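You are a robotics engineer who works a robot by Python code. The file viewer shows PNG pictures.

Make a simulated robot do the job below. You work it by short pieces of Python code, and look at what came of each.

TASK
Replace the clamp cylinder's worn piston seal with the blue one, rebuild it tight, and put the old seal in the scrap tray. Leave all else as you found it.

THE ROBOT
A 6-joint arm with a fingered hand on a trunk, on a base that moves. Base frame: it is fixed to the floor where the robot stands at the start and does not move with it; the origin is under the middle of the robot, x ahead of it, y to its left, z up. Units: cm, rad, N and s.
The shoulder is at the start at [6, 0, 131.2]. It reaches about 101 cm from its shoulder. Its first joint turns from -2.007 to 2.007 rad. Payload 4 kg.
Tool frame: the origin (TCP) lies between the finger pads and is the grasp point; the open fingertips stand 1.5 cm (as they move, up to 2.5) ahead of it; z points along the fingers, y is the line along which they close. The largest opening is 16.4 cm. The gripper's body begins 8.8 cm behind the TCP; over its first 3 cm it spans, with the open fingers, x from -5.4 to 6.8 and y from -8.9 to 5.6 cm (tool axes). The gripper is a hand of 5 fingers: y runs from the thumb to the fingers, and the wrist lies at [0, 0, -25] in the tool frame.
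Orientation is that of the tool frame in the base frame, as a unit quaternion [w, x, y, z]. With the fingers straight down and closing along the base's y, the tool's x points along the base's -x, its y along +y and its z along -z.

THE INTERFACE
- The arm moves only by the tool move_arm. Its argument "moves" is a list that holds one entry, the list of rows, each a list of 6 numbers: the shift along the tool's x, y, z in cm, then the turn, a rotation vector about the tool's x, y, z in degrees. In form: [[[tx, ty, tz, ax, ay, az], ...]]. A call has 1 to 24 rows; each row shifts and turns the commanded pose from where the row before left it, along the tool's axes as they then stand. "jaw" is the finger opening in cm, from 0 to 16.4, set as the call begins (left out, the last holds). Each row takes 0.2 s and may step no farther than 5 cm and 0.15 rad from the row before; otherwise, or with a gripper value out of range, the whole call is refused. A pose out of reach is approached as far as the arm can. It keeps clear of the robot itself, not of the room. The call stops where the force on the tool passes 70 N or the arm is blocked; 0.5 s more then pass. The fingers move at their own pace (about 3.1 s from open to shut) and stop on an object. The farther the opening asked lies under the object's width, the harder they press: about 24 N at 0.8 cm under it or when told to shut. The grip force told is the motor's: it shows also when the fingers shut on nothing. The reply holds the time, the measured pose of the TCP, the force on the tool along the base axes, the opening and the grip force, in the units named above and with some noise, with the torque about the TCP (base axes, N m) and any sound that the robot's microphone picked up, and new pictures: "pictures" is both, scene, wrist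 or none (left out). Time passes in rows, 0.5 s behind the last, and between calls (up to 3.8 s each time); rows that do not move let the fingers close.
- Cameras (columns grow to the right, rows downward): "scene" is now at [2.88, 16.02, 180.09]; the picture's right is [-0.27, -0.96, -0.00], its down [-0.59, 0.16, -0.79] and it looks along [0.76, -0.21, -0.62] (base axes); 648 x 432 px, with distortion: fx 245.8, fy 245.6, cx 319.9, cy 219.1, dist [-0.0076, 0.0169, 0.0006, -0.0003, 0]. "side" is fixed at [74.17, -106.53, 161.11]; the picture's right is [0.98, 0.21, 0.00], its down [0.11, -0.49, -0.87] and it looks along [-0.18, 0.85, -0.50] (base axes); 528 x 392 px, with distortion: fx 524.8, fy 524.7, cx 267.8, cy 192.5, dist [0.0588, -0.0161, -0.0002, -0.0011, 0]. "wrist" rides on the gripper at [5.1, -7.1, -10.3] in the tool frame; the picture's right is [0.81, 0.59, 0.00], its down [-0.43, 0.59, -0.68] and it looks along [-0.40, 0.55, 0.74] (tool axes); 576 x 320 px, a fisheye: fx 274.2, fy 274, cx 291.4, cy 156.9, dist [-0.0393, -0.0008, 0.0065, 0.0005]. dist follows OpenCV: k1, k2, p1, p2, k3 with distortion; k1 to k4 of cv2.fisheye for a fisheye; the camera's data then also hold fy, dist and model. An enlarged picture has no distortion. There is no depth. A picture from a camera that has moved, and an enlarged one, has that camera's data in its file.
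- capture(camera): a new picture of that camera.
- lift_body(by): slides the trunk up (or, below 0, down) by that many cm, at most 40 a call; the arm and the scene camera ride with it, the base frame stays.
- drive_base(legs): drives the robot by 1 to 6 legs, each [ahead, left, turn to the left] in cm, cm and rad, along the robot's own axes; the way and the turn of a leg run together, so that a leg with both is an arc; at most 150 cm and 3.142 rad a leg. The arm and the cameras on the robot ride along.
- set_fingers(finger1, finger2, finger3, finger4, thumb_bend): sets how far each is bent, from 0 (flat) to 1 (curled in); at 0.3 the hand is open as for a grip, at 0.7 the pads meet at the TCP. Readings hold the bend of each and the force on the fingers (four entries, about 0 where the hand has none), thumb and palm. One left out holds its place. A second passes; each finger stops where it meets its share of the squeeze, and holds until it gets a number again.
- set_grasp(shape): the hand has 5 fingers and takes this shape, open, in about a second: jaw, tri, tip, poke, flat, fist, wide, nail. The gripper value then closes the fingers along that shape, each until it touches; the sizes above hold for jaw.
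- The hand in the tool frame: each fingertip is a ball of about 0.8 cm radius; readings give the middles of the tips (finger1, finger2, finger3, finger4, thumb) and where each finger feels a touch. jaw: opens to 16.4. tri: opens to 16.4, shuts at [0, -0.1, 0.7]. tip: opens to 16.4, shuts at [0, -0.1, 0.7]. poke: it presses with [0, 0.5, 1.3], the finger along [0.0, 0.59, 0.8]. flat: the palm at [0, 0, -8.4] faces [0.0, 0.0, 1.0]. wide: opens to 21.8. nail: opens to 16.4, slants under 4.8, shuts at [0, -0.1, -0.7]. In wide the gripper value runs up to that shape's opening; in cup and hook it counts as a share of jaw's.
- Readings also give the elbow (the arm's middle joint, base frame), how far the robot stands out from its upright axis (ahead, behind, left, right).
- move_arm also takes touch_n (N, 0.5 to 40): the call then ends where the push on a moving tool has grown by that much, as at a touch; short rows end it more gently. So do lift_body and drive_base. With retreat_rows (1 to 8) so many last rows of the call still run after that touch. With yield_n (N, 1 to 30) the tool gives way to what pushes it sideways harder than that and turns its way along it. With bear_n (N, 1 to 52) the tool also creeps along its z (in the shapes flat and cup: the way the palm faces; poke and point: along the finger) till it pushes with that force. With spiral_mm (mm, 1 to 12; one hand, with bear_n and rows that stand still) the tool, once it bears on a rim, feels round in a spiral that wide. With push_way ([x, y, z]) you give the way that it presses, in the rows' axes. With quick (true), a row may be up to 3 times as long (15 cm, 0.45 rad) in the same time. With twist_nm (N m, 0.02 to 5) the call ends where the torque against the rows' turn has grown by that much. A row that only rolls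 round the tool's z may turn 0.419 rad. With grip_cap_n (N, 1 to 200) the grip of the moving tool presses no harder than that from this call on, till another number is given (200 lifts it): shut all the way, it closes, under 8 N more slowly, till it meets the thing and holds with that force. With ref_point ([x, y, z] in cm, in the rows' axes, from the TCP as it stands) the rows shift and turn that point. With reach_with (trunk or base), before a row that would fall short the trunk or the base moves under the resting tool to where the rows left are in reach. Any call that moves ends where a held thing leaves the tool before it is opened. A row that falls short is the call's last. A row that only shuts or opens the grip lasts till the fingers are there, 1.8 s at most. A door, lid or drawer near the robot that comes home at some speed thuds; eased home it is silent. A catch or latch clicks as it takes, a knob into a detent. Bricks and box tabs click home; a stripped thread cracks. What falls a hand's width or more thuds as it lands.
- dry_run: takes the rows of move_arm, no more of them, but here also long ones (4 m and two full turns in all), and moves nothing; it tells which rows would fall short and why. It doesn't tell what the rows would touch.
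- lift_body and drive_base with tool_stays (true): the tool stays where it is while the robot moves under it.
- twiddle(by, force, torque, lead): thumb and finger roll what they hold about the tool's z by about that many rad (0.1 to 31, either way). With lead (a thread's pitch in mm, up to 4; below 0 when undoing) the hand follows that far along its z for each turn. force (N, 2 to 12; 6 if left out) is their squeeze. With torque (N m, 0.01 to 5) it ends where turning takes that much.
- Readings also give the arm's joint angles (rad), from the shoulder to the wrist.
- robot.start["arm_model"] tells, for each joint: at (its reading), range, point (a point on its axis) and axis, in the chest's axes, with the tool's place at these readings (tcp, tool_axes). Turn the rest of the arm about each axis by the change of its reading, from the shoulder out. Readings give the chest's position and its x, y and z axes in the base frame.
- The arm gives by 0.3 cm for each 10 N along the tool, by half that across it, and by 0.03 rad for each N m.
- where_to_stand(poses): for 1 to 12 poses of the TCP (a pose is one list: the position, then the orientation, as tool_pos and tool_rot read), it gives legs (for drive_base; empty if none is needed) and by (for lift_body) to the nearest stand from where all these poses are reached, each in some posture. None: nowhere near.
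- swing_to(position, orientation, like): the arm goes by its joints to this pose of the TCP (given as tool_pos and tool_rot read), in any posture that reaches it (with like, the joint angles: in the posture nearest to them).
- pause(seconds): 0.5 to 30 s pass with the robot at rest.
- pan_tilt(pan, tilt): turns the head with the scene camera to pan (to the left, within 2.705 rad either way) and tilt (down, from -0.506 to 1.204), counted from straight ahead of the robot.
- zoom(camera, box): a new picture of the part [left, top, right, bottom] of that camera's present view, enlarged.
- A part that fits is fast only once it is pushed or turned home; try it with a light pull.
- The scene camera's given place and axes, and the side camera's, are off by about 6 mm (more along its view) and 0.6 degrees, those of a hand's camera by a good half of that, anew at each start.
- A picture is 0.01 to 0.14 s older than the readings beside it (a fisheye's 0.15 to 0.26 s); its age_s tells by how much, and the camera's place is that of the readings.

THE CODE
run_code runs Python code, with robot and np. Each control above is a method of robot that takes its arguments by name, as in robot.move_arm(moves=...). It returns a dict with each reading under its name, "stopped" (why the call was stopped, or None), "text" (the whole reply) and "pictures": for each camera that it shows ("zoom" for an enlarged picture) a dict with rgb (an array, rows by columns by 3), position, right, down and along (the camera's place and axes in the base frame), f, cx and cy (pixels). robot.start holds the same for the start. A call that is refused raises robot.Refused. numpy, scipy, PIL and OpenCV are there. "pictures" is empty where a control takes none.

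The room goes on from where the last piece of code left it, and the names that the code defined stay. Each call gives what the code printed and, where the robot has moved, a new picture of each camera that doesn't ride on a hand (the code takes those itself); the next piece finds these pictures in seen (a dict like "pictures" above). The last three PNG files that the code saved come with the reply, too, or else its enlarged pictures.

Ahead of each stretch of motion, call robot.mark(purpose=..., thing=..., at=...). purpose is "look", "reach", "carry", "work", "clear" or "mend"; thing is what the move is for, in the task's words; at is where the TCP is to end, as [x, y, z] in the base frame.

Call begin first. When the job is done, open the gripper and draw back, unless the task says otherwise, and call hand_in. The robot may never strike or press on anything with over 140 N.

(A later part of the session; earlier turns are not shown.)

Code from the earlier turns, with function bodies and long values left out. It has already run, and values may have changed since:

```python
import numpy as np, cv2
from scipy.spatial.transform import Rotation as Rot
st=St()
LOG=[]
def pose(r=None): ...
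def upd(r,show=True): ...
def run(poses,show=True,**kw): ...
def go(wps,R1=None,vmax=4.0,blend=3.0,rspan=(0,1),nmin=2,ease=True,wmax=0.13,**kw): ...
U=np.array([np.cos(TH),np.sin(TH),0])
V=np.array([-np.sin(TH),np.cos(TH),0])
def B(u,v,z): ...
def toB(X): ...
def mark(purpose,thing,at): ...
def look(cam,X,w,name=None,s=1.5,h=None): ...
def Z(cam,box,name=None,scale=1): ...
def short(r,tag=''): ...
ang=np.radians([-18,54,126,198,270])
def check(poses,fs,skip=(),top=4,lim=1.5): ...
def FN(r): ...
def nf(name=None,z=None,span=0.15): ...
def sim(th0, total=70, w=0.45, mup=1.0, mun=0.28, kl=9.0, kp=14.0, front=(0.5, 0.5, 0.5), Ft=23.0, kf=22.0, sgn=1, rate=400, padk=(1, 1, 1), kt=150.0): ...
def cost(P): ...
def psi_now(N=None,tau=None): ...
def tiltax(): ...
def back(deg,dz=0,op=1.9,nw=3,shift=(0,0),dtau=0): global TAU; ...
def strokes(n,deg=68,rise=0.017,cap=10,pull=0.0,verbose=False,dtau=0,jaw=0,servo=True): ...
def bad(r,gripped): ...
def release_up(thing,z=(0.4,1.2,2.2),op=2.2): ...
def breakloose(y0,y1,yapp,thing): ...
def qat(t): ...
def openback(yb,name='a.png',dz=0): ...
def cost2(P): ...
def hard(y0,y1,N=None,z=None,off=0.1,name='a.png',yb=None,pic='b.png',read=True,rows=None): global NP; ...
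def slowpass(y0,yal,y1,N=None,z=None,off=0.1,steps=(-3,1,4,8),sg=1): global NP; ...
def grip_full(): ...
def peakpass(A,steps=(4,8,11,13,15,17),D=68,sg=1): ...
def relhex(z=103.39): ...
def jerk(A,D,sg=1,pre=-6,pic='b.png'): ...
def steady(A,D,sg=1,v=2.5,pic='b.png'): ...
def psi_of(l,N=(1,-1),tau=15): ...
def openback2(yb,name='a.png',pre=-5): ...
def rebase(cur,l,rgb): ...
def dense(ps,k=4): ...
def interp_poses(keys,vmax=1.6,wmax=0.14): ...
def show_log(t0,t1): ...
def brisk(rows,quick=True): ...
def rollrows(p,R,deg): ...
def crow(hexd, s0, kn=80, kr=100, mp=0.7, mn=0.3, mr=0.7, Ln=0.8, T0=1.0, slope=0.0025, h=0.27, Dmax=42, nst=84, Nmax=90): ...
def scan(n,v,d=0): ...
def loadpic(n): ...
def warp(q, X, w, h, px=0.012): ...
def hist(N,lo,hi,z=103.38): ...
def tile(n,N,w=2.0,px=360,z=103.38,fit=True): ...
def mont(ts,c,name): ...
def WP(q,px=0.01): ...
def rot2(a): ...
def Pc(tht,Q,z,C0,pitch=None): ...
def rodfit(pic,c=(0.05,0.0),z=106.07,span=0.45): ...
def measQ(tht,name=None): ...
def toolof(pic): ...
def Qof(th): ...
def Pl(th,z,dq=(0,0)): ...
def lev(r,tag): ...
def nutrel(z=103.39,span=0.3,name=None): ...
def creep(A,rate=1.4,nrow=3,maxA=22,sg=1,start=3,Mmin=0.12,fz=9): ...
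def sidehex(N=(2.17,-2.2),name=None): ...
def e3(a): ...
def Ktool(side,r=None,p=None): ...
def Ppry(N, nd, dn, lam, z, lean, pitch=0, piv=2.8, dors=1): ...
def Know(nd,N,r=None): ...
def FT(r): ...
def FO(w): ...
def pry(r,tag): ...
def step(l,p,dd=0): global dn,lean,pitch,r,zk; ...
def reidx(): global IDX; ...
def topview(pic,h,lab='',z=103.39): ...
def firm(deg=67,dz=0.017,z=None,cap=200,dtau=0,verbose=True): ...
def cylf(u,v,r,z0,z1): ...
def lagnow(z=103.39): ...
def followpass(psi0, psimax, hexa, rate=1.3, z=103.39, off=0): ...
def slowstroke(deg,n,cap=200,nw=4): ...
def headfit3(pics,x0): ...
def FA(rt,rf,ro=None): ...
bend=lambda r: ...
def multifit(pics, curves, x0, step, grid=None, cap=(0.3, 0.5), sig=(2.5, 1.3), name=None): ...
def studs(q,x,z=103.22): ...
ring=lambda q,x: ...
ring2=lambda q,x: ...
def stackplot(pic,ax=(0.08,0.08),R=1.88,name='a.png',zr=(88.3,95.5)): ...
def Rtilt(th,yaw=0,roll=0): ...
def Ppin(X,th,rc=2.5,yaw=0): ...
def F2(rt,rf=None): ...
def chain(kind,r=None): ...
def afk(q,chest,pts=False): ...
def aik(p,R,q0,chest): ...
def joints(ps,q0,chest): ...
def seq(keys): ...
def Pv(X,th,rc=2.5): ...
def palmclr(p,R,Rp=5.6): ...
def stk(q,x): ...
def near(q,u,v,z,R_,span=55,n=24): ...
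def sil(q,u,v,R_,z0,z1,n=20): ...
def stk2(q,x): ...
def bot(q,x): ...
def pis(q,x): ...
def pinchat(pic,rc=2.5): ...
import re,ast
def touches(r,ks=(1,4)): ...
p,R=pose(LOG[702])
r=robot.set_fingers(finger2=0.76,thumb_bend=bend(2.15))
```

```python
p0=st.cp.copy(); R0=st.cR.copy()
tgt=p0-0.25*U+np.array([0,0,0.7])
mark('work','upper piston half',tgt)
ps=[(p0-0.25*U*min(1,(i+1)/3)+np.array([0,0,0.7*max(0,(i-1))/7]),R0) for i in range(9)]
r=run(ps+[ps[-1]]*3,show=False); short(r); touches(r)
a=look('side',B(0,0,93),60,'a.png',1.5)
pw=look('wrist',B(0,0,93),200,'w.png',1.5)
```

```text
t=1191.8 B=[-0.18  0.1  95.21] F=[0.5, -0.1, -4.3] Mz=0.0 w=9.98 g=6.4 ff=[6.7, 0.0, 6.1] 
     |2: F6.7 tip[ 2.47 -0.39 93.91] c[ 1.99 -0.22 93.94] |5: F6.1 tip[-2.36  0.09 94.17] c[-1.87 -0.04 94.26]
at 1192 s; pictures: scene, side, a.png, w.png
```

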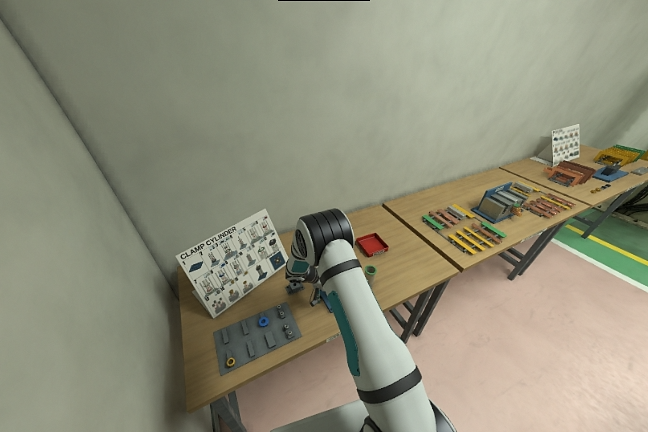

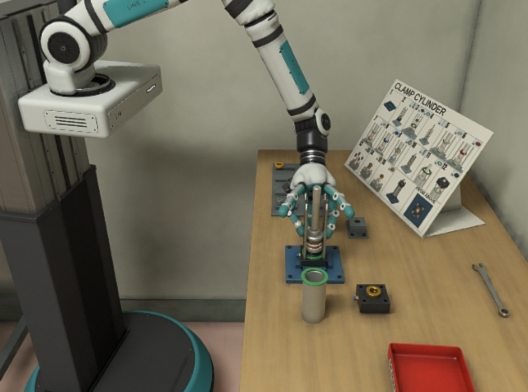

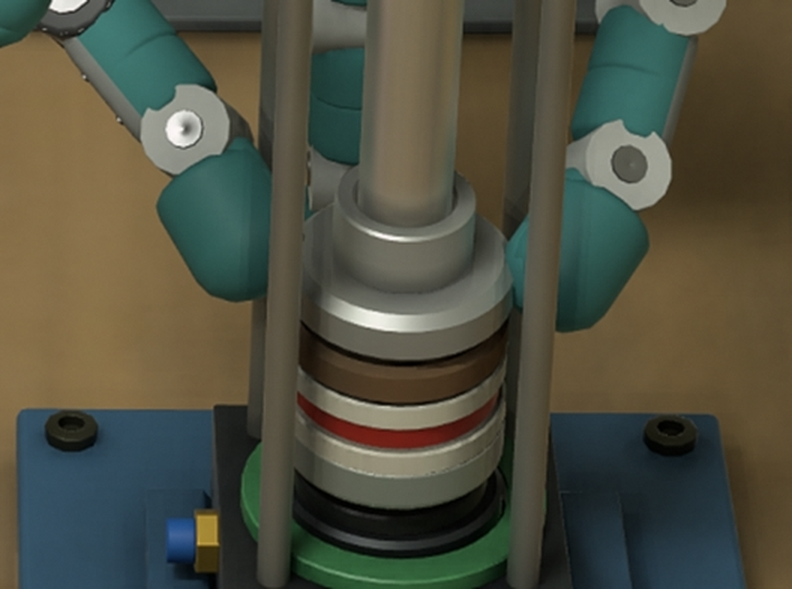

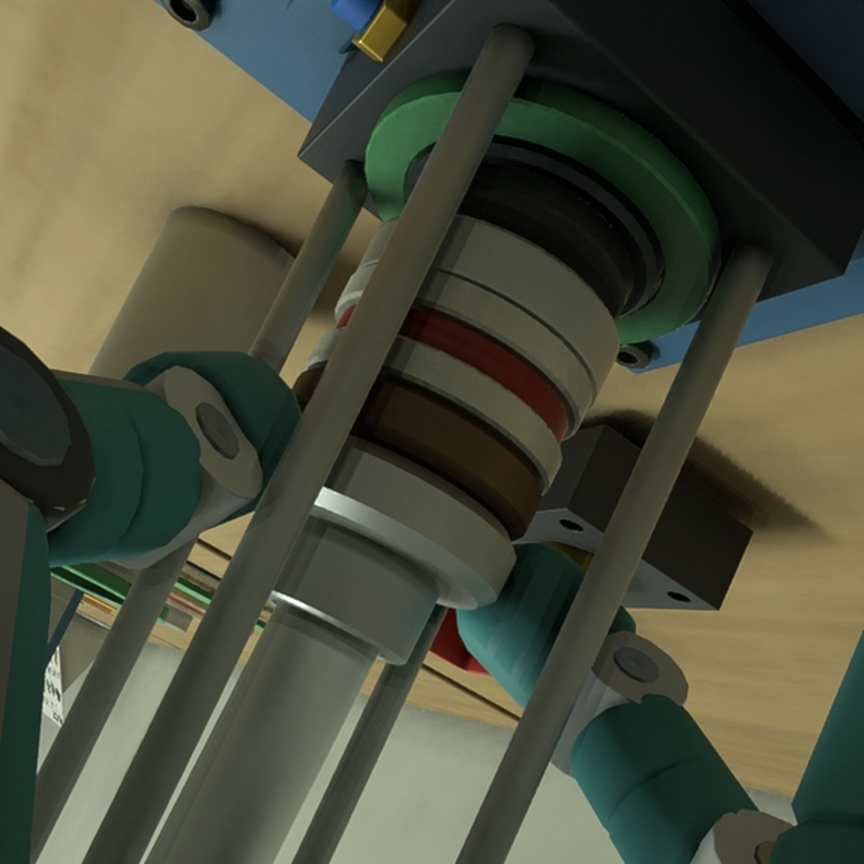

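```python
a=Z('scene',[226,212,262,244],'a.png',1.5)
b=Z('side',[400,118,470,170],'b.png',1.5)
c=Z('scene',[204,244,244,280],'c.png',1.5)
```

```text
at 1192 s; pictures: a.png, b.png, c.png
```

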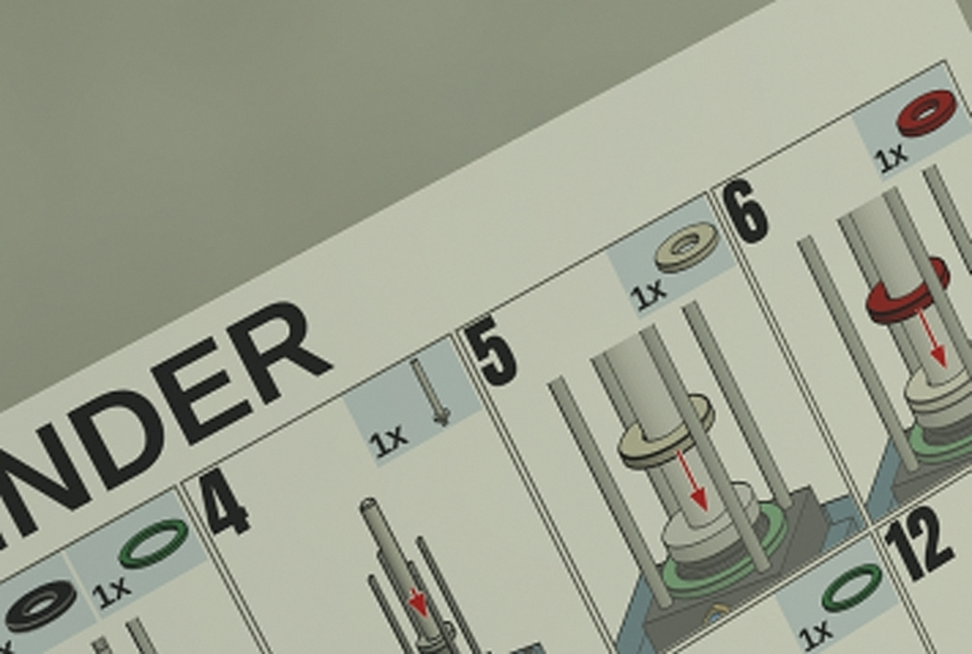

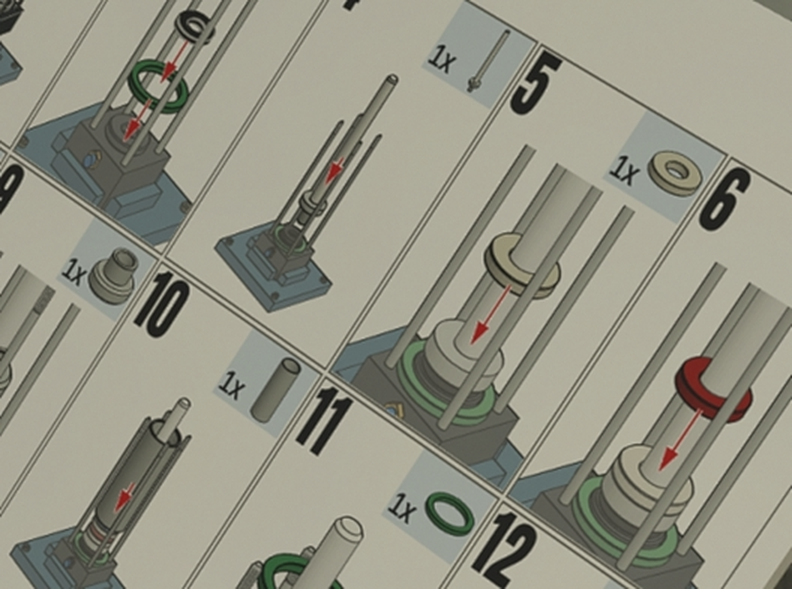

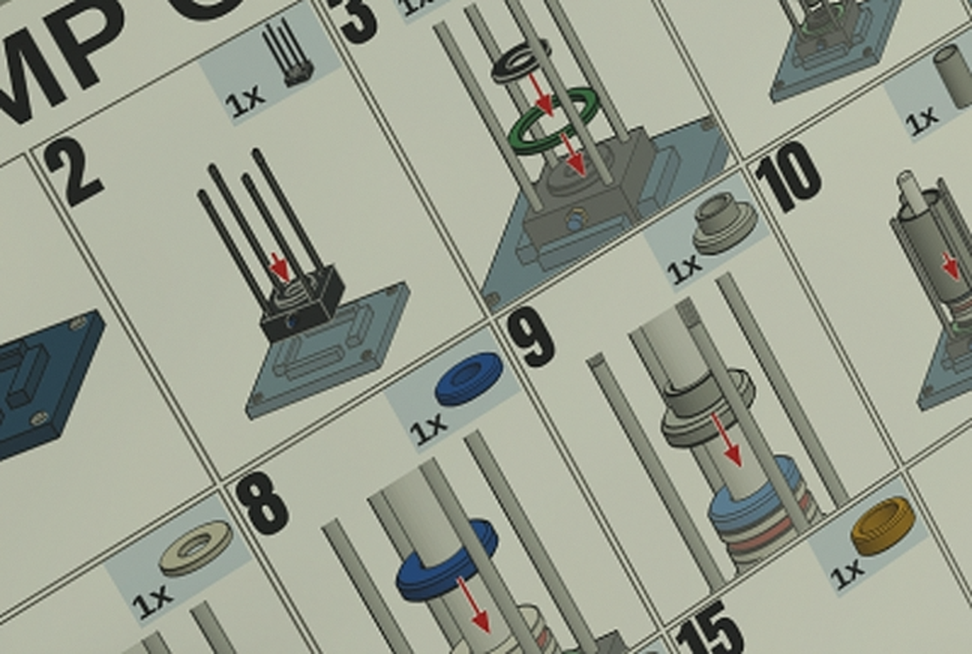

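```python
o=chain('out')
def FK(rt,rf,r1): return [o if r1 is None else chain('tip',r1),chain('tip',rf),o,o,chain('tip',rt)]
X=(0,0.2,93.3)
for r1 in [10,9,8,7,6,5,4.6]:
    print(r1,end=''); check([Pv(X,46.5)],FK(2.4,2.6,r1),skip=('collar',),top=7)
for th in [50,54,58,62]:
    P=Pv(X,th); 
    for r1 in [4.4,5.0]:
        print(th,r1,toB(P[0]+P[1]@np.array([r1*np.cos(ang[0]),r1*np.sin(ang[0]),0.7])).round(2),end=''); check([P],FK(2.4,2.6,r1),skip=('collar','stack'),top=6)
q0=np.array(st.r['joint angles']); ch=np.array(st.r['chest position'])
print(joints([Pv(X,t) for t in (46.5,52,58,64)],q0,ch).round(2))
```

```text
10  clear: [('plate', -0.61, 'f1', 0), ('stack', -0.34, 'f5', 0), ('tie+1+1', 0.09, 'f3', 0), ('tie-1+1', 0.25, 'f4', 0), ('rod', 0.74, 'f5', 0), ('bench', 0.89, 'f1', 0), ('tie-1-1', 1.15, 'f5', 0)]
9  clear: [('stack', -0.34, 'f5', 0), ('tie+1+1', 0.09, 'f3', 0), ('plate', 0.11, 'f1', 0), ('tie-1+1', 0.25, 'f4', 0), ('rod', 0.74, 'f5', 0), ('nest', 1.04, 'f1', 0), ('tie-1-1', 1.15, 'f5', 0)]
8  clear: [('stack', -0.34, 'f5', 0), ('tie+1+1', 0.09, 'f3', 0), ('tie-1+1', 0.25, 'f4', 0), ('nest', 0.53, 'f1', 0), ('rod', 0.74, 'f5', 0), ('plate', 0.84, 'f1', 0), ('tie-1-1', 1.15, 'f5', 0)]
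7  clear: [('stack', -0.34, 'f5', 0), ('tie+1+1', 0.09, 'f3', 0), ('tie-1+1', 0.25, 'f4', 0), ('nest', 0.65, 'f1', 0), ('cap', 0.68, 'f1', 0), ('rod', 0.74, 'f5', 0), ('tie-1-1', 1.15, 'f5', 0)]
6  clear: [('stack', -0.34, 'f5', 0), ('tie+1+1', 0.09, 'f3', 0), ('tie-1+1', 0.25, 'f4', 0), ('cap', 0.43, 'f1', 0), ('rod', 0.74, 'f5', 0), ('tie-1-1', 1.15, 'f5', 0), ('tie+1-1', 1.19, 'f2', 0)]
5  clear: [('stack', -0.34, 'f5', 0), ('tie+1+1', 0.09, 'f3', 0), ('tie-1+1', 0.25, 'f4', 0), ('rod', 0.74, 'f5', 0), ('cap', 0.87, 'f1', 0), ('tie-1-1', 1.15, 'f5', 0), ('tie+1-1', 1.19, 'f2', 0)]
4.6  clear: [('stack', -0.34, 'f5', 0), ('tie+1+1', 0.09, 'f3', 0), ('tie-1+1', 0.25, 'f4', 0), ('rod', 0.74, 'f5', 0), ('tie-1-1', 1.15, 'f5', 0), ('cap', 1.15, 'f1', 0), ('tie+1-1', 1.19, 'f2', 0)]
50 4.4 [ 0.    2.53 90.52]  clear: [('tie+1+1', 0.32, 'f3', 0), ('tie-1+1', 0.45, 'f4', 0), ('rod', 0.74, 'f5', 0), ('tie-1-1', 1.15, 'f5', 0), ('cap', 1.15, 'f1', 0), ('tie+1-1', 1.19, 'f2', 0)]
50 5.0 [-0.    2.92 90.06]  clear: [('tie+1+1', 0.32, 'f3', 0), ('tie-1+1', 0.45, 'f4', 0), ('cap', 0.69, 'f1', 0), ('rod', 0.74, 'f5', 0), ('tie-1-1', 1.15, 'f5', 0), ('tie+1-1', 1.19, 'f2', 0)]
54 4.4 [ 0.    2.33 90.37]  clear: [('tie+1+1', 0.43, 'f2', 0), ('tie-1+1', 0.46, 'f5', 0), ('rod', 0.63, 'f1', 0), ('cap', 1.0, 'f1', 0), ('tie-1-1', 1.15, 'f5', 0), ('tie+1-1', 1.19, 'f2', 0)]
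54 5.0 [-0.    2.68 89.88]  clear: [('tie+1+1', 0.43, 'f2', 0), ('tie-1+1', 0.46, 'f5', 0), ('cap', 0.51, 'f1', 0), ('rod', 0.74, 'f5', 0), ('tie-1-1', 1.15, 'f5', 0), ('tie+1-1', 1.19, 'f2', 0)]
58 4.4 [ 0.    2.12 90.22]  clear: [('rod', 0.42, 'f1', 0), ('tie+1+1', 0.42, 'f2', 0), ('tie-1+1', 0.45, 'f5', 0), ('cap', 0.85, 'f1', 0), ('tie-1-1', 1.15, 'f5', 0), ('tie+1-1', 1.19, 'f2', 0)]
58 5.0 [ 0.    2.44 89.71]  clear: [('cap', 0.34, 'f1', 0), ('tie+1+1', 0.42, 'f2', 0), ('tie-1+1', 0.45, 'f5', 0), ('rod', 0.74, 'f1', 0), ('tie-1-1', 1.15, 'f5', 0), ('tie+1-1', 1.19, 'f2', 0)]
62 4.4 [ 0.   1.9 90.1]  clear: [('rod', 0.2, 'f1', 0), ('tie+1+1', 0.41, 'f2', 0), ('tie-1+1', 0.44, 'f5', 0), ('cap', 0.65, 'f1', 0), ('tie-1-1', 1.15, 'f5', 0), ('tie+1-1', 1.19, 'f2', 0)]
62 5.0 [ 0.    2.18 89.57]  clear: [('cap', 0.2, 'f1', 0), ('tie+1+1', 0.41, 'f2', 0), ('tie-1+1', 0.44, 'f5', 0), ('rod', 0.49, 'f1', 0), ('tie-1-1', 1.15, 'f5', 0), ('tie+1-1', 1.19, 'f2', 0)]
[[-0.15  1.03  0.    1.64 -1.21  0.89  1.27]
 [-0.18  1.08  0.    1.62 -1.26  0.97  1.34]
 [-0.21  1.13  0.    1.59 -1.31  1.07  1.39]
 [-0.23  1.19  0.    1.54 -1.35  1.17  1.44]]
at 1192 s; pictures: none, as the robot has not moved
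```

```python
mark('reach','piston rod (to hold it down)',st.cp)
r=robot.set_fingers(finger1=bend(5.3)); upd(r,False); short(r); touches(r,(0,1,4)); print(r['bend'],r['fingertips'][0],r['finger forces'])
a=look('side',B(0,0,93),60,'a.png',1.2)
pw=look('wrist',B(0,1,92),260,'w.png',1.2)
```

```text
t=1193.2 B=[-0.17  0.19 95.51] F=[-0.4, 0.5, 4.5] Mz=0.0 w=6.28 g=5.1 ff=[3.9, 0.0, 6.2] 
     |1: F0.1 tip[-0.15  5.06 88.98] |2: F3.9 tip[ 2.16 -0.2  94.17] c[ 1.53 -0.14 93.98] |5: F6.2 tip[-2.22  0.13 94.51] c[-1.9   0.12 93.94]
[0.34, 0.59, 0.09, 0.0, 0.64] [7.7, -2.49, 0.94] [0.1, 3.9, 0.0, 0.0, 6.2, 0.1]
at 1193 s; pictures: scene, side, a.png, w.png
```

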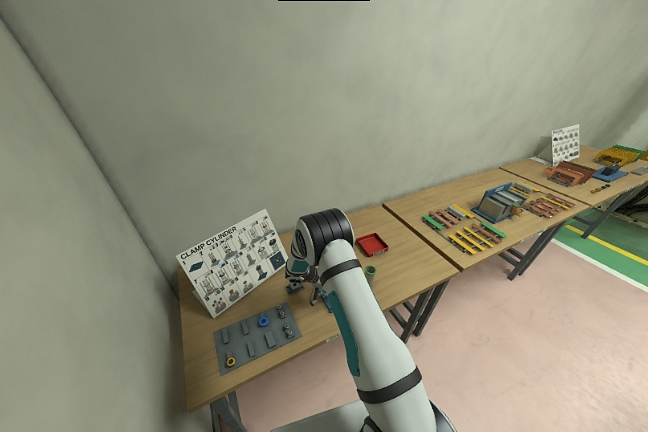

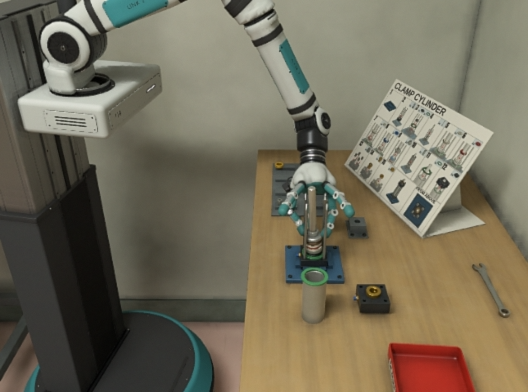

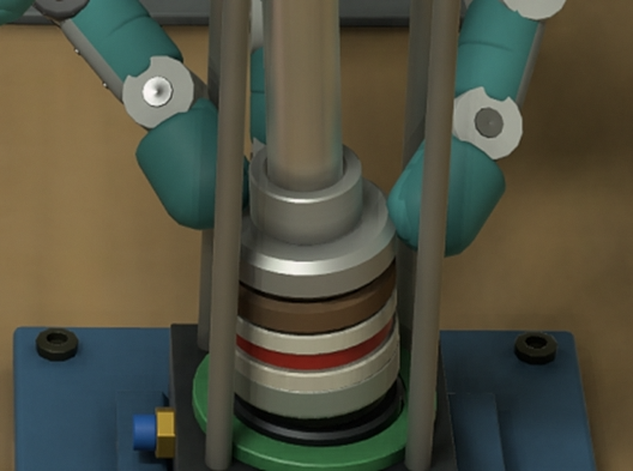

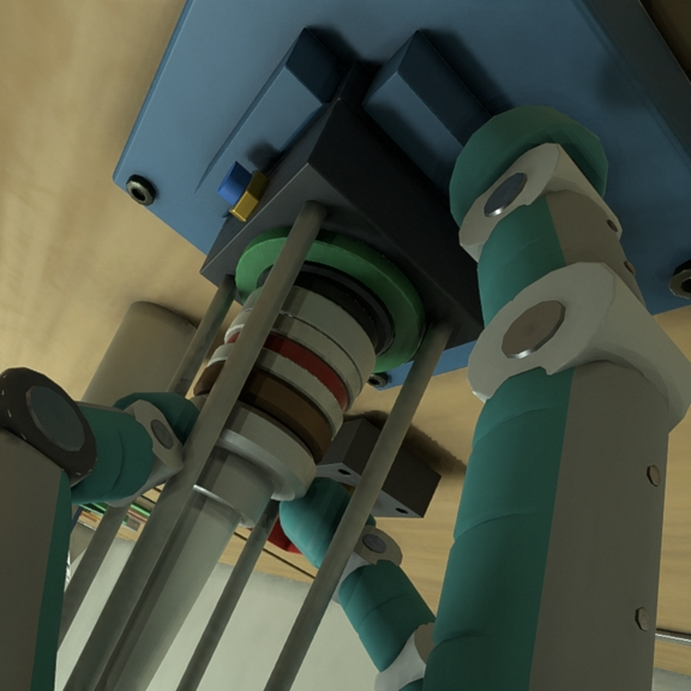

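```python
def Pk(X,th,roll=0,rc=2.5):
    R=Rtilt(th,-90,roll); d=rc*np.cos(np.radians(72)); c=np.array([d*np.cos(ang[0]),d*np.sin(ang[0]),0.7]); return B(*X)-R@c,R
for ro in (-3,3):
    p,R=Pk((0,0,93.3),49,ro); print(ro,[toB(p+R@np.array([2.4*np.cos(ang[k]),2.4*np.sin(ang[k]),0.7])).round(2) for k in (1,4)])
mark('mend','upper piston half',Pk((-0.25,0.25,93.25),49.5)[0])
r=robot.set_fingers(finger2=bend(3.4),thumb_bend=bend(3.1),finger1=bend(5.3)); upd(r,False); short(r); touches(r,(0,1,4)); print(r['bend'],r['fingertips'])
```

```text
-3 [array([ 2.28, -0.1 , 93.41]), array([-2.28,  0.06, 93.23])]
3 [array([ 2.28,  0.06, 93.23]), array([-2.28, -0.1 , 93.41])]
 t=1194.6 B=[-0.22  0.25 95.31] F=[-0.2, -0.2, -0.3] Mz=-0.01 w=4.38 g=0.1 ff=[0.0, 0.0, 0.0] 
[0.44, 0.55, 0.09, 0.0, 0.58] [[5.73, -1.72, 0.83], [2.3, 3.0, 0.88], [-6.73, 9.27, -0.87], [-11.2, -3.59, -1.13], [0.05, -3.29, 0.61]]
at 1195 s; pictures: scene, side
```

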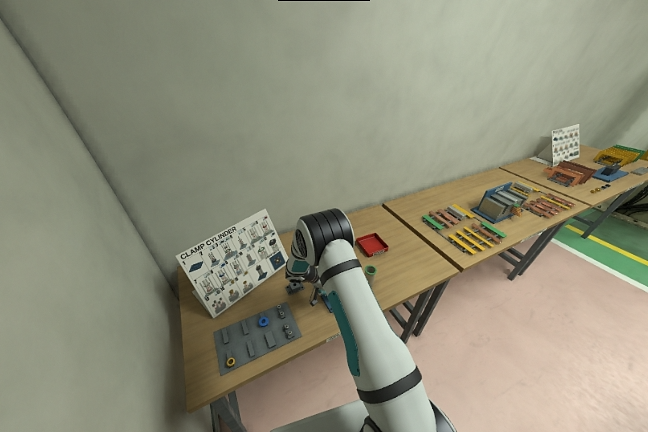

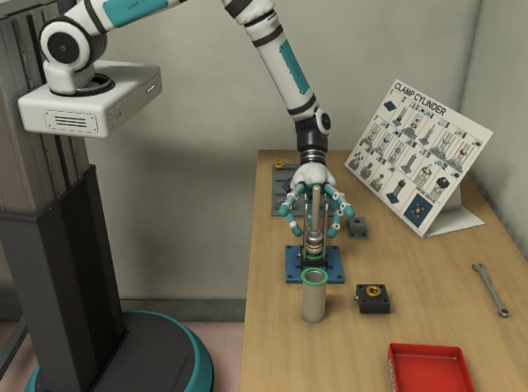

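```python
KX=np.array([-0.22,0.28,93.25]); KTH=49.5; KRO=-3
P=Pk(KX,KTH,KRO)
r=go([P[0]],P[1],vmax=0.4,show=False); short(r); touches(r,(0,1,4)); print(r['bend'],r['finger forces'])
a=look('side',B(0,0,93),60,'a.png',1.2)
pw=look('wrist',B(0,1,92),260,'w.png',1.2)
```

```text
t=1196.3 B=[-0.25  0.38 94.2 ] F=[-0.2, 0.6, 0.3] Mz=0.01 w=3.78 g=0.0 ff=[0.0, 0.7, 0.0] 
     |1: F0.1 tip[ 0.01  3.34 89.66] |2: F0.0 tip[ 3.02  0.36 93.09] |3: F0.7 c[  2.3   2.4 103. ] |5: F0.0 tip[-3.23  0.68 93.  ]
[0.48, 0.57, 0.02, 0.0, 0.58] [0.1, 0.0, 0.7, 0.1, 0.0, 0.0]
at 1196 s; pictures: scene, side, a.png, w.png
```

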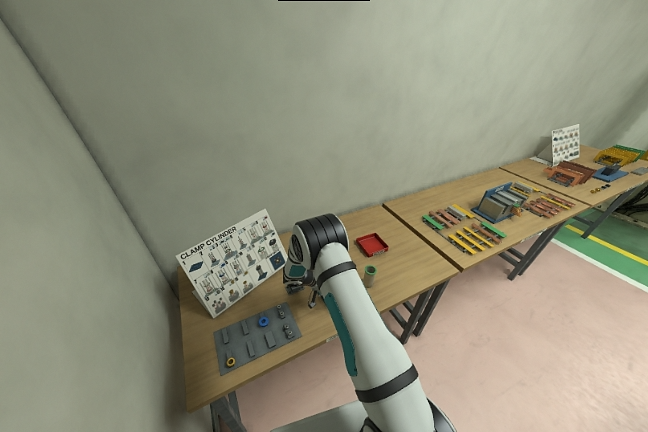

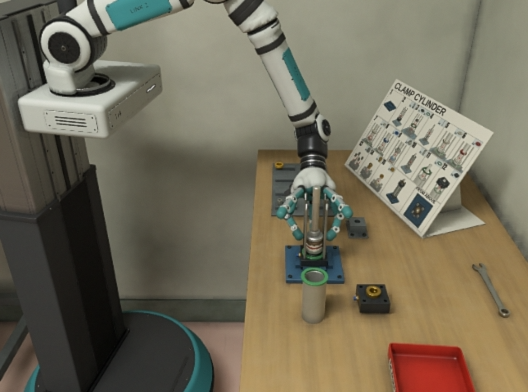

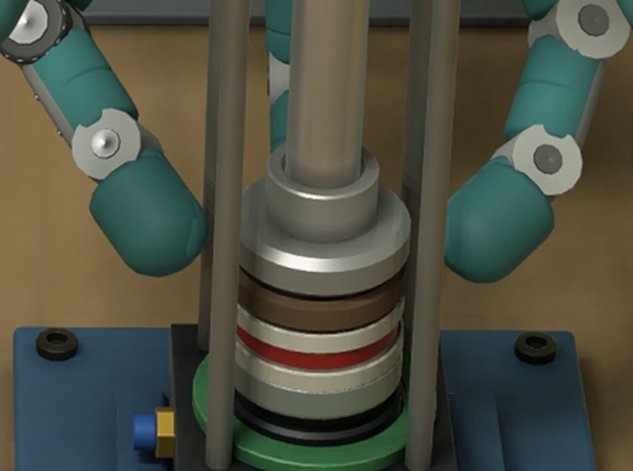

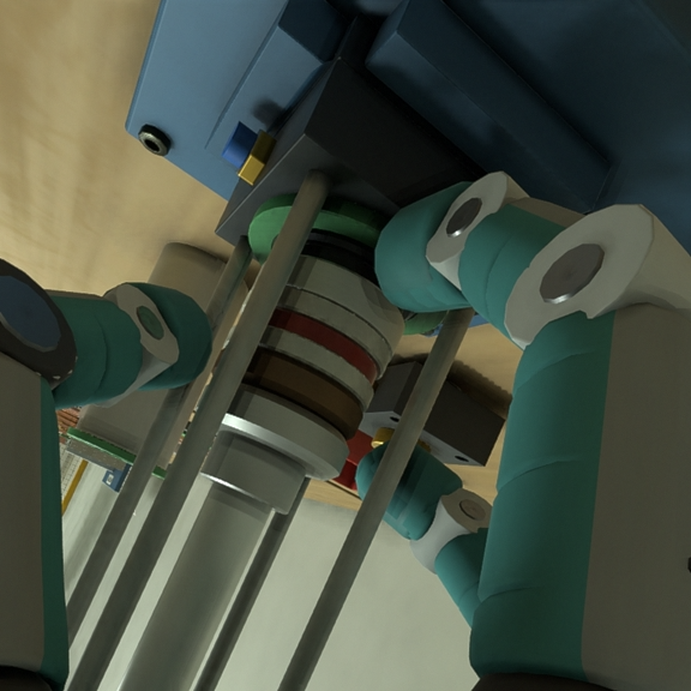

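```python
mark('reach','upper piston half',st.cp)
r=robot.set_fingers(finger2=bend(1.5),thumb_bend=bend(2.4)); upd(r,False); short(r); touches(r,(0,1,4))
r=robot.set_fingers(finger2=0.85,thumb_bend=bend(2.05)); upd(r,False); short(r); touches(r,(0,1,4)); print(r['bend'],r['finger forces'])
a=look('side',B(0,0,93),60,'a.png',1.2)
pw=look('wrist',B(0,1,92),260,'w.png',1.2)
```

```text
t=1197.5 B=[-0.26  0.38 94.22] F=[-1.6, 1.2, 0.0] Mz=0.01 w=3.58 g=5.5 ff=[5.4, 0.6, 6.3] 
     |1: F0.0 tip[ 0.01  3.35 89.69] |2: F5.4 tip[ 2.61 -0.27 93.08] c[ 2.05 -0.01 92.97] |3: F0.6 c[  2.3   2.3 103. ] |5: F6.3 tip[-2.17  0.42 93.25] c[-1.74  0.67 93.45]
 t=1198.5 B=[-0.25  0.4  94.2 ] F=[1.6, 1.9, 0.7] Mz=0.0 w=3.6 g=4.5 ff=[5.0, 0.6, 3.9] 
     |1: F0.0 tip[ 0.02  3.36 89.67] |2: F5.0 tip[ 2.49 -0.41 93.08] c[ 1.89 -0.25 93.13] |3: F0.6 c[  2.2   2.4 103. ] |5: F3.9 tip[-2.38  0.5  93.11] c[-1.9   0.29 93.28]
[0.48, 0.59, 0.0, 0.0, 0.63] [0.0, 5.0, 0.6, 0.1, 3.9, 0.1]
at 1199 s; pictures: scene, side, a.png, w.png
```

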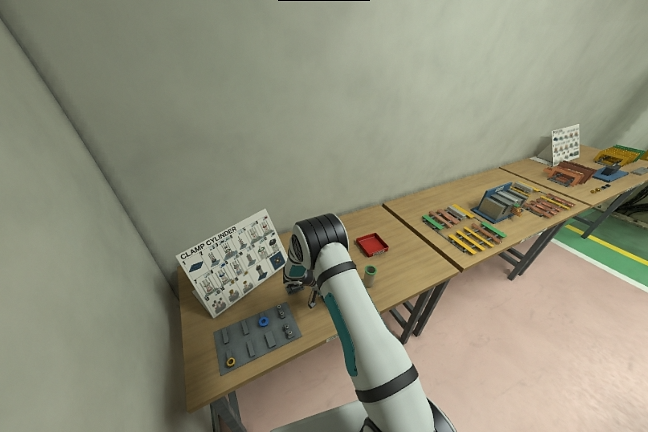

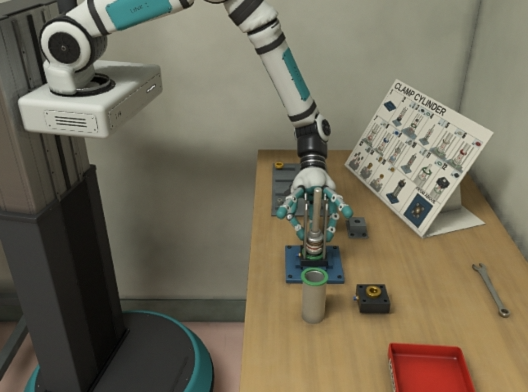

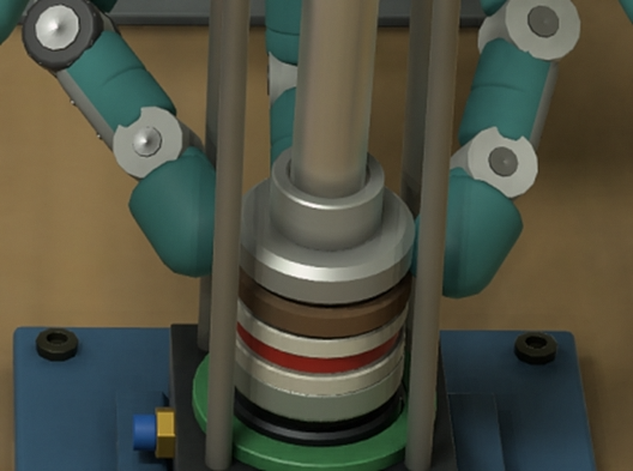

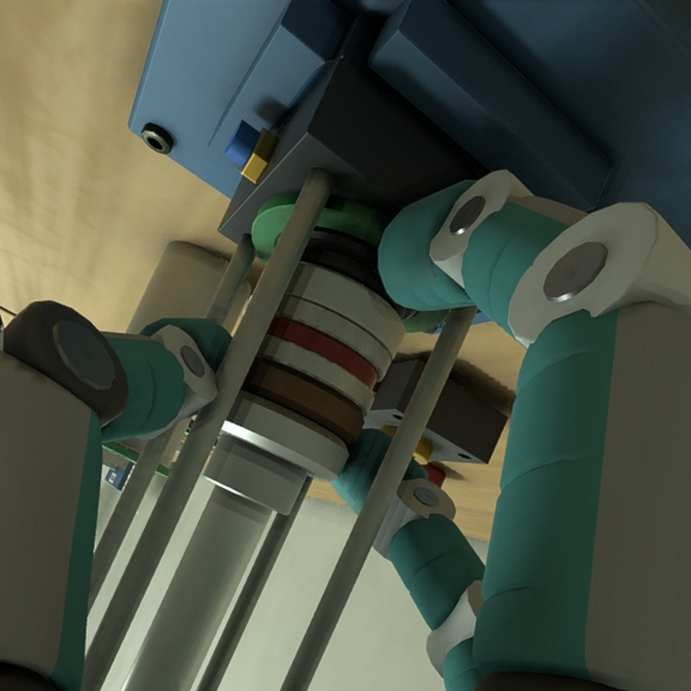

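```python
r=robot.set_fingers(thumb_bend=bend(1.7),finger1=bend(4.1)); upd(r,False); short(r); touches(r,(0,1,4)); print(r['bend'],r['finger forces'])
a=look('side',B(0,0,93),60,'a.png',1.2)
pw=look('wrist',B(0,1,92),260,'w.png',1.2)
```

```text
t=1199.5 B=[-0.4   0.42 94.1 ] F=[-2.3, 1.2, 0.4] Mz=0.07 w=2.64 g=11.8 ff=[7.5, 3.1, 13.3] 
     |1: F0.1 tip[-0.17  2.7  90.31] |2: F7.5 tip[ 2.67 -0.4  93.1 ] c[ 2.17 -0.36 93.02] |3: F3.1 c[  2.3   2.3 102.9] |5: F13.3 tip[-2.01  0.22 93.12] c[-1.72  0.44 93.48]
[0.53, 0.57, 0.08, 0.0, 0.66] [0.1, 7.5, 3.1, 0.1, 13.3, 0.1]
at 1199 s; pictures: scene, side, a.png, w.png
```

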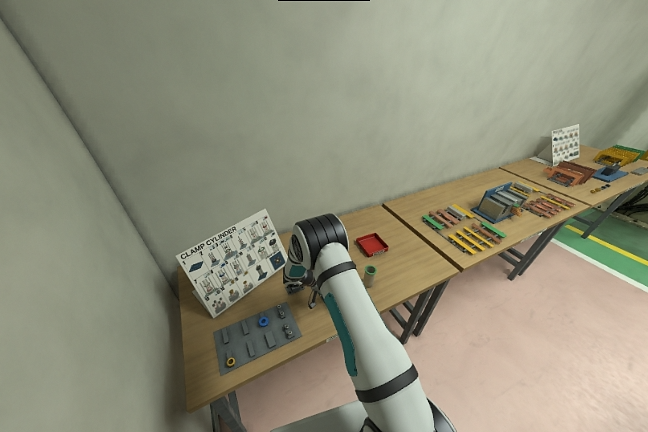

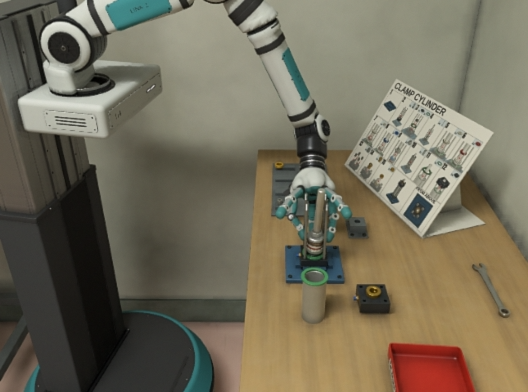

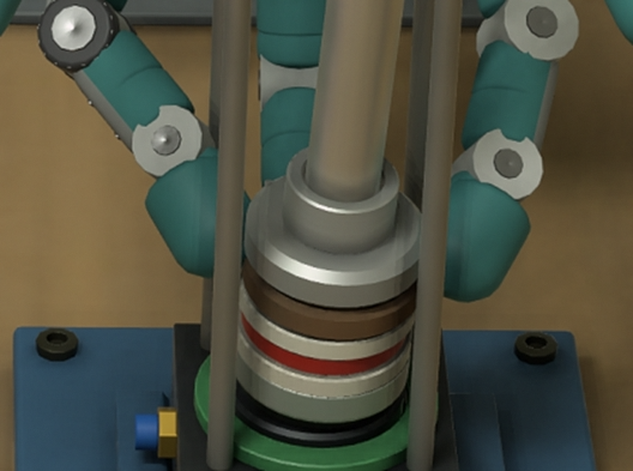

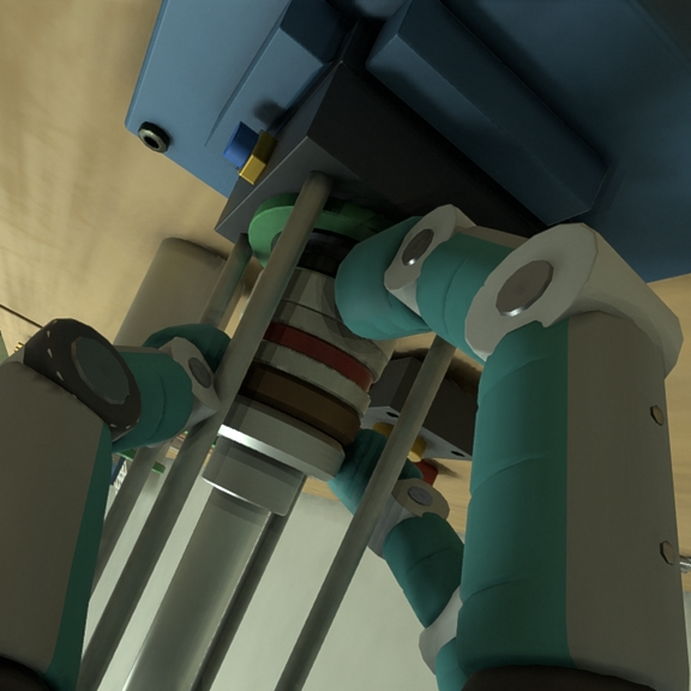

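```python
def rotabout(c,deg,shift=(0,0,0),n=5,axis=None):
    # tilt increase about the bench u axis through bench point c, plus a shift (bench axes)
    p0,R0=st.cp.copy(),st.cR.copy(); cw=B(*c); ax=-U if axis is None else axis; s=shift[0]*U+shift[1]*V+np.array([0,0,shift[2]]); out=[]
    for i in range(1,n+1):
        Q=Rot.from_rotvec(ax*np.radians(deg)*i/n).as_matrix(); out.append((cw+Q@(p0-cw)+s*i/n,Q@R0))
    return out
def tilt_of(R): return np.degrees(np.arccos(-R[2,2]))
ps=rotabout((0.2,0.0,93.15),3,(-0.25,0,0.05),5); print(tilt_of(st.cR),tilt_of(ps[-1][1]))
mark('work','upper piston half',ps[-1][0])
r=run(ps+[ps[-1]]*2,show=False); short(r); touches(r,(0,1,4)); print(r['bend'],r['finger forces'])
a=look('side',B(0,0,93),60,'a.png',1.2)
pw=look('wrist',B(0,1,92),260,'w.png',1.2)
```

```text
49.500000000000014 52.50000000000001
 t=1201.3 B=[-0.43  0.51 94.25] F=[2.5, 1.6, -0.4] Mz=0.05 w=2.69 g=4.3 ff=[4.4, 0.7, 2.8] 
     |1: F0.6 tip[-0.2   2.59 90.35] c[-0.03  1.9  90.27] |2: F4.4 tip[ 2.02 -0.23 93.22] c[ 1.63 -0.22 93.32] |3: F0.7 c[  2.5   2.4 102.9] |5: F2.8 tip[-2.62  0.45 93.2 ] c[-2.12  0.38 93.18]
[0.53, 0.6, 0.06, 0.0, 0.63] [0.6, 4.4, 0.7, 0.1, 2.8, 0.0]
at 1202 s; pictures: scene, side, a.png, w.png
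```

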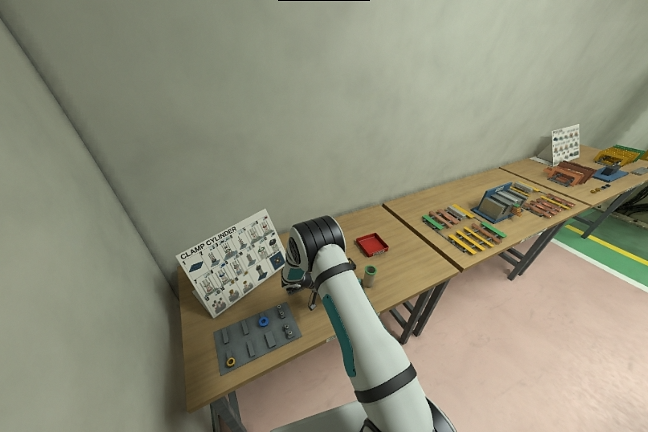

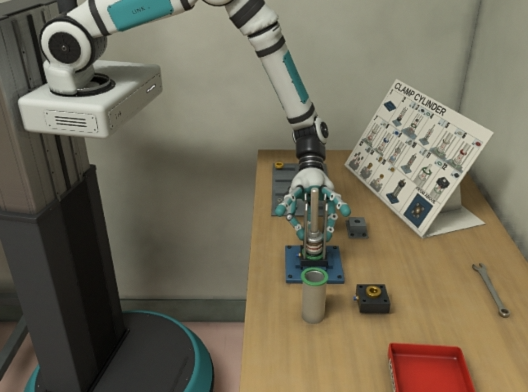

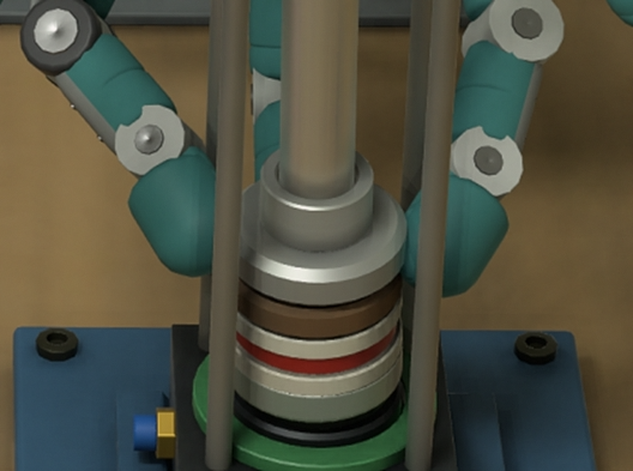

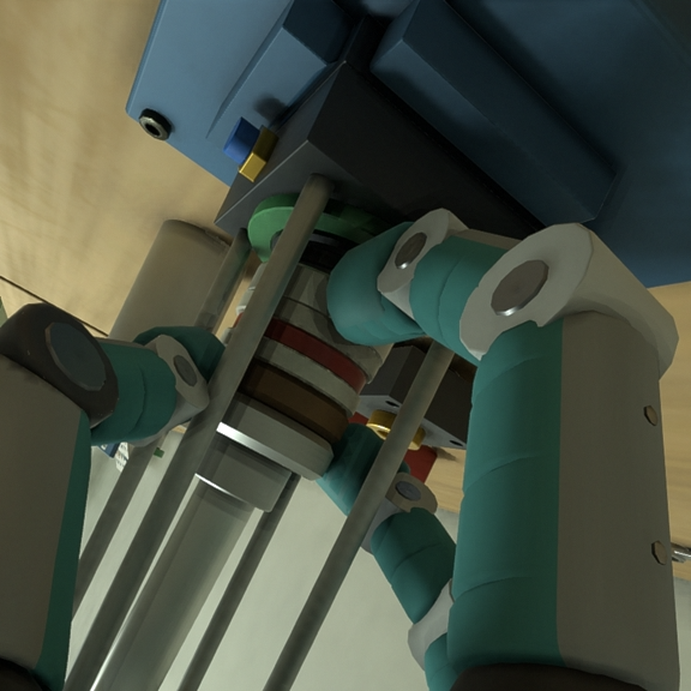

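```python
def brief(r,tag=''):
    p,R=pose(r); f=[toB(p+R@np.array(r['fingertips'][k])).round(2) for k in (0,1,4)]
    print(tag,r['time_s'],'F',r['force'],'ff',r['finger forces'][:5],'b',r['bend'],*f,r['stopped'] or '',*[l for l in r['text'].split('\n') if l.startswith('heard')])
r=robot.pause(seconds=0.5); upd(r,False); brief(r)
r=robot.set_fingers(finger2=0.9,thumb_bend=bend(1.9)); upd(r,False); brief(r)
for i in range(3):
    r=robot.pause(seconds=0.5); upd(r,False); brief(r)
touches(r,(0,1,4))
```

```text
1202.4 F [0.4, 1.4, 0.2] ff [0.3, 6.7, 1.1, 0.1, 7.4] b [0.53, 0.58, 0.0, 0.0, 0.65] [-0.26  2.58 90.32] [ 2.37 -0.24 93.09] [-2.1  0.3 93.3] 
 1203.7 F [1.8, 1.9, 0.7] ff [0.6, 7.7, 0.6, 0.1, 6.4] b [0.53, 0.6, 0.0, 0.0, 0.64] [-0.22  2.62 90.39] [ 1.95 -0.24 93.27] [-2.61  0.37 93.1 ] 
 1204.5 F [3.1, 1.7, 0.8] ff [0.0, 5.9, 0.0, 0.0, 2.6] b [0.53, 0.6, 0.02, 0.0, 0.64] [-0.19  2.58 90.57] [ 1.89 -0.05 93.31] [-2.82  0.17 93.1 ] 
 1205.0 F [1.9, 0.6, 0.4] ff [0.4, 7.2, 0.1, 0.0, 4.6] b [0.53, 0.61, 0.0, 0.0, 0.64] [-0.18  2.57 90.47] [ 1.82 -0.05 93.32] [-2.75  0.35 93.13] 
 1205.9 F [-1.5, 1.8, 2.0] ff [0.7, 8.2, 1.2, 0.0, 9.7] b [0.53, 0.58, 0.0, 0.0, 0.67] [-0.35  2.6  90.72] [ 2.29 -0.16 93.17] [-2.32  0.32 93.28]  heard: pop
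     |1: F0.7 tip[-0.35  2.6  90.72] c[ 0.07  1.75 90.14] |2: F8.2 tip[ 2.29 -0.16 93.17] c[ 1.78 -0.07 93.2 ] |3: F1.2 c[  2.4   2.3 103.1] |5: F9.7 tip[-2.32  0.32 93.28] c[-1.89  0.26 93.33]
at 1206 s; pictures: scene, side
```

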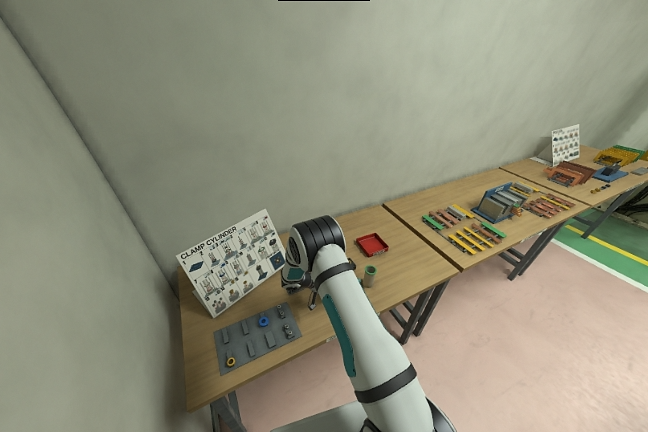

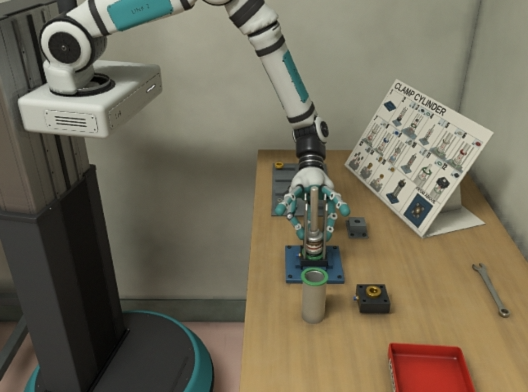

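```python
a=look('side',B(0,0,93),50,'a.png',1.5)
pw=look('wrist',B(0,0.5,92.5),170,'w.png',1.3)
```

```text
at 1207 s; pictures: a.png, w.png
```

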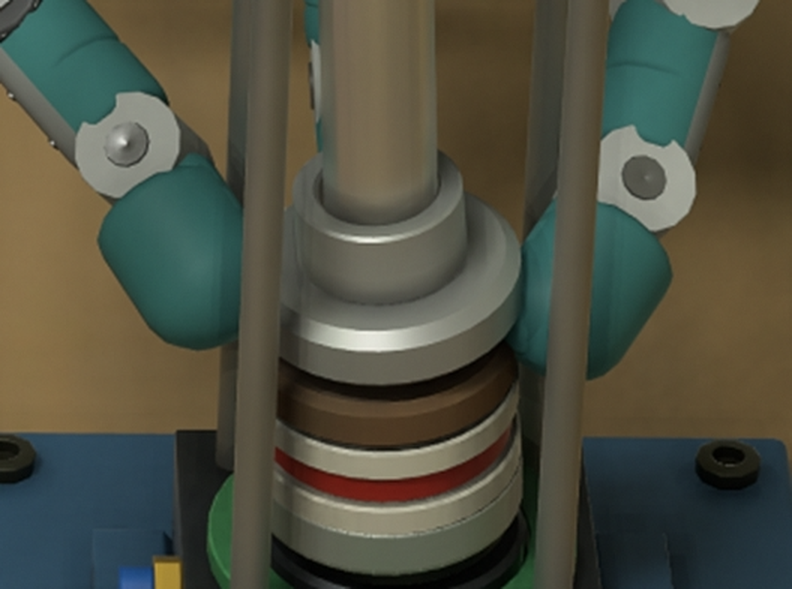

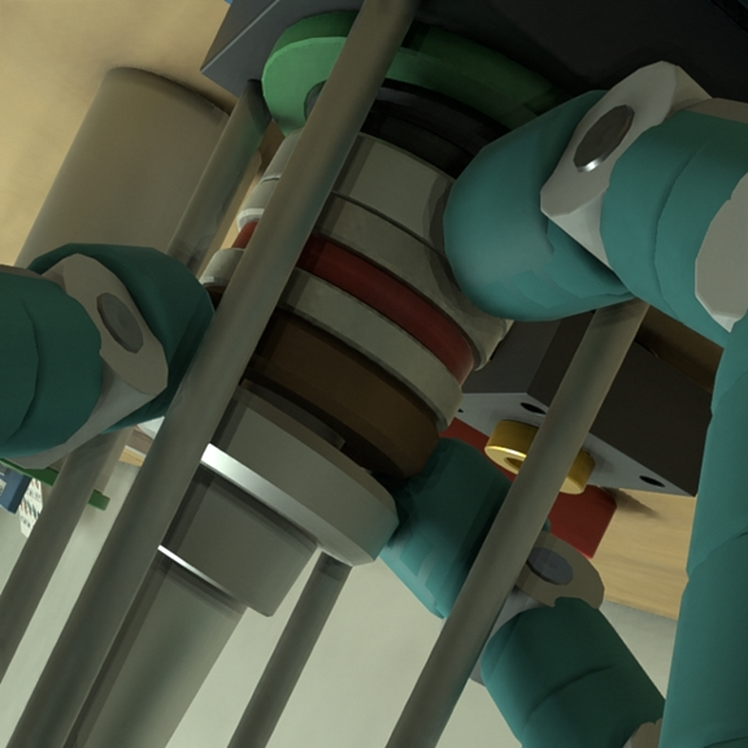

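```python
r=robot.set_fingers(finger2=bend(1.5),thumb_bend=bend(2.3),finger1=bend(5.2)); upd(r,False); brief(r); touches(r,(1,4))
ps=rotabout((0.0,0.05,93.25),-2,(0.25,-0.05,1.5),8)
mark('carry','upper piston half',ps[-1][0])
r=run(ps+[ps[-1]]*2,show=False); brief(r); touches(r,(1,4))
a=look('side',B(0,0,94),60,'a.png',1.2)
pw=look('wrist',B(0,0.5,94),220,'w.png',1.2)
```

```text
1208.2 F [2.8, 0.2, 2.4] ff [2.2, 3.0, 0.3, 0.1, 0.4] b [0.48, 0.6, 0.01, 0.0, 0.61] [-0.08  3.28 89.77] [ 2.01  0.02 93.22] [-2.87  0.45 93.15] 
     |1: F2.2 c[ 0.2  2.6 89.1] |2: F3.0 tip[ 2.01  0.02 93.22] c[ 1.47  0.09 93.1 ] |5: F0.4 tip[-2.87  0.45 93.15] c[-2.21  0.31 93.24]
 1211.0 F [1.8, -1.4, -1.5] ff [0.0, 3.0, 0.0, 0.1, 0.1] b [0.48, 0.64, 0.09, 0.0, 0.62] [ 0.24  3.2  91.47] [ 1.78  0.78 94.63] [-2.55  0.38 94.71] 
     |2: F3.0 tip[ 1.78  0.78 94.63] c[ 2.08  1.69 94.91] |5: F0.1 tip[-2.55  0.38 94.71]
at 1211 s; pictures: scene, side, a.png, w.png
```

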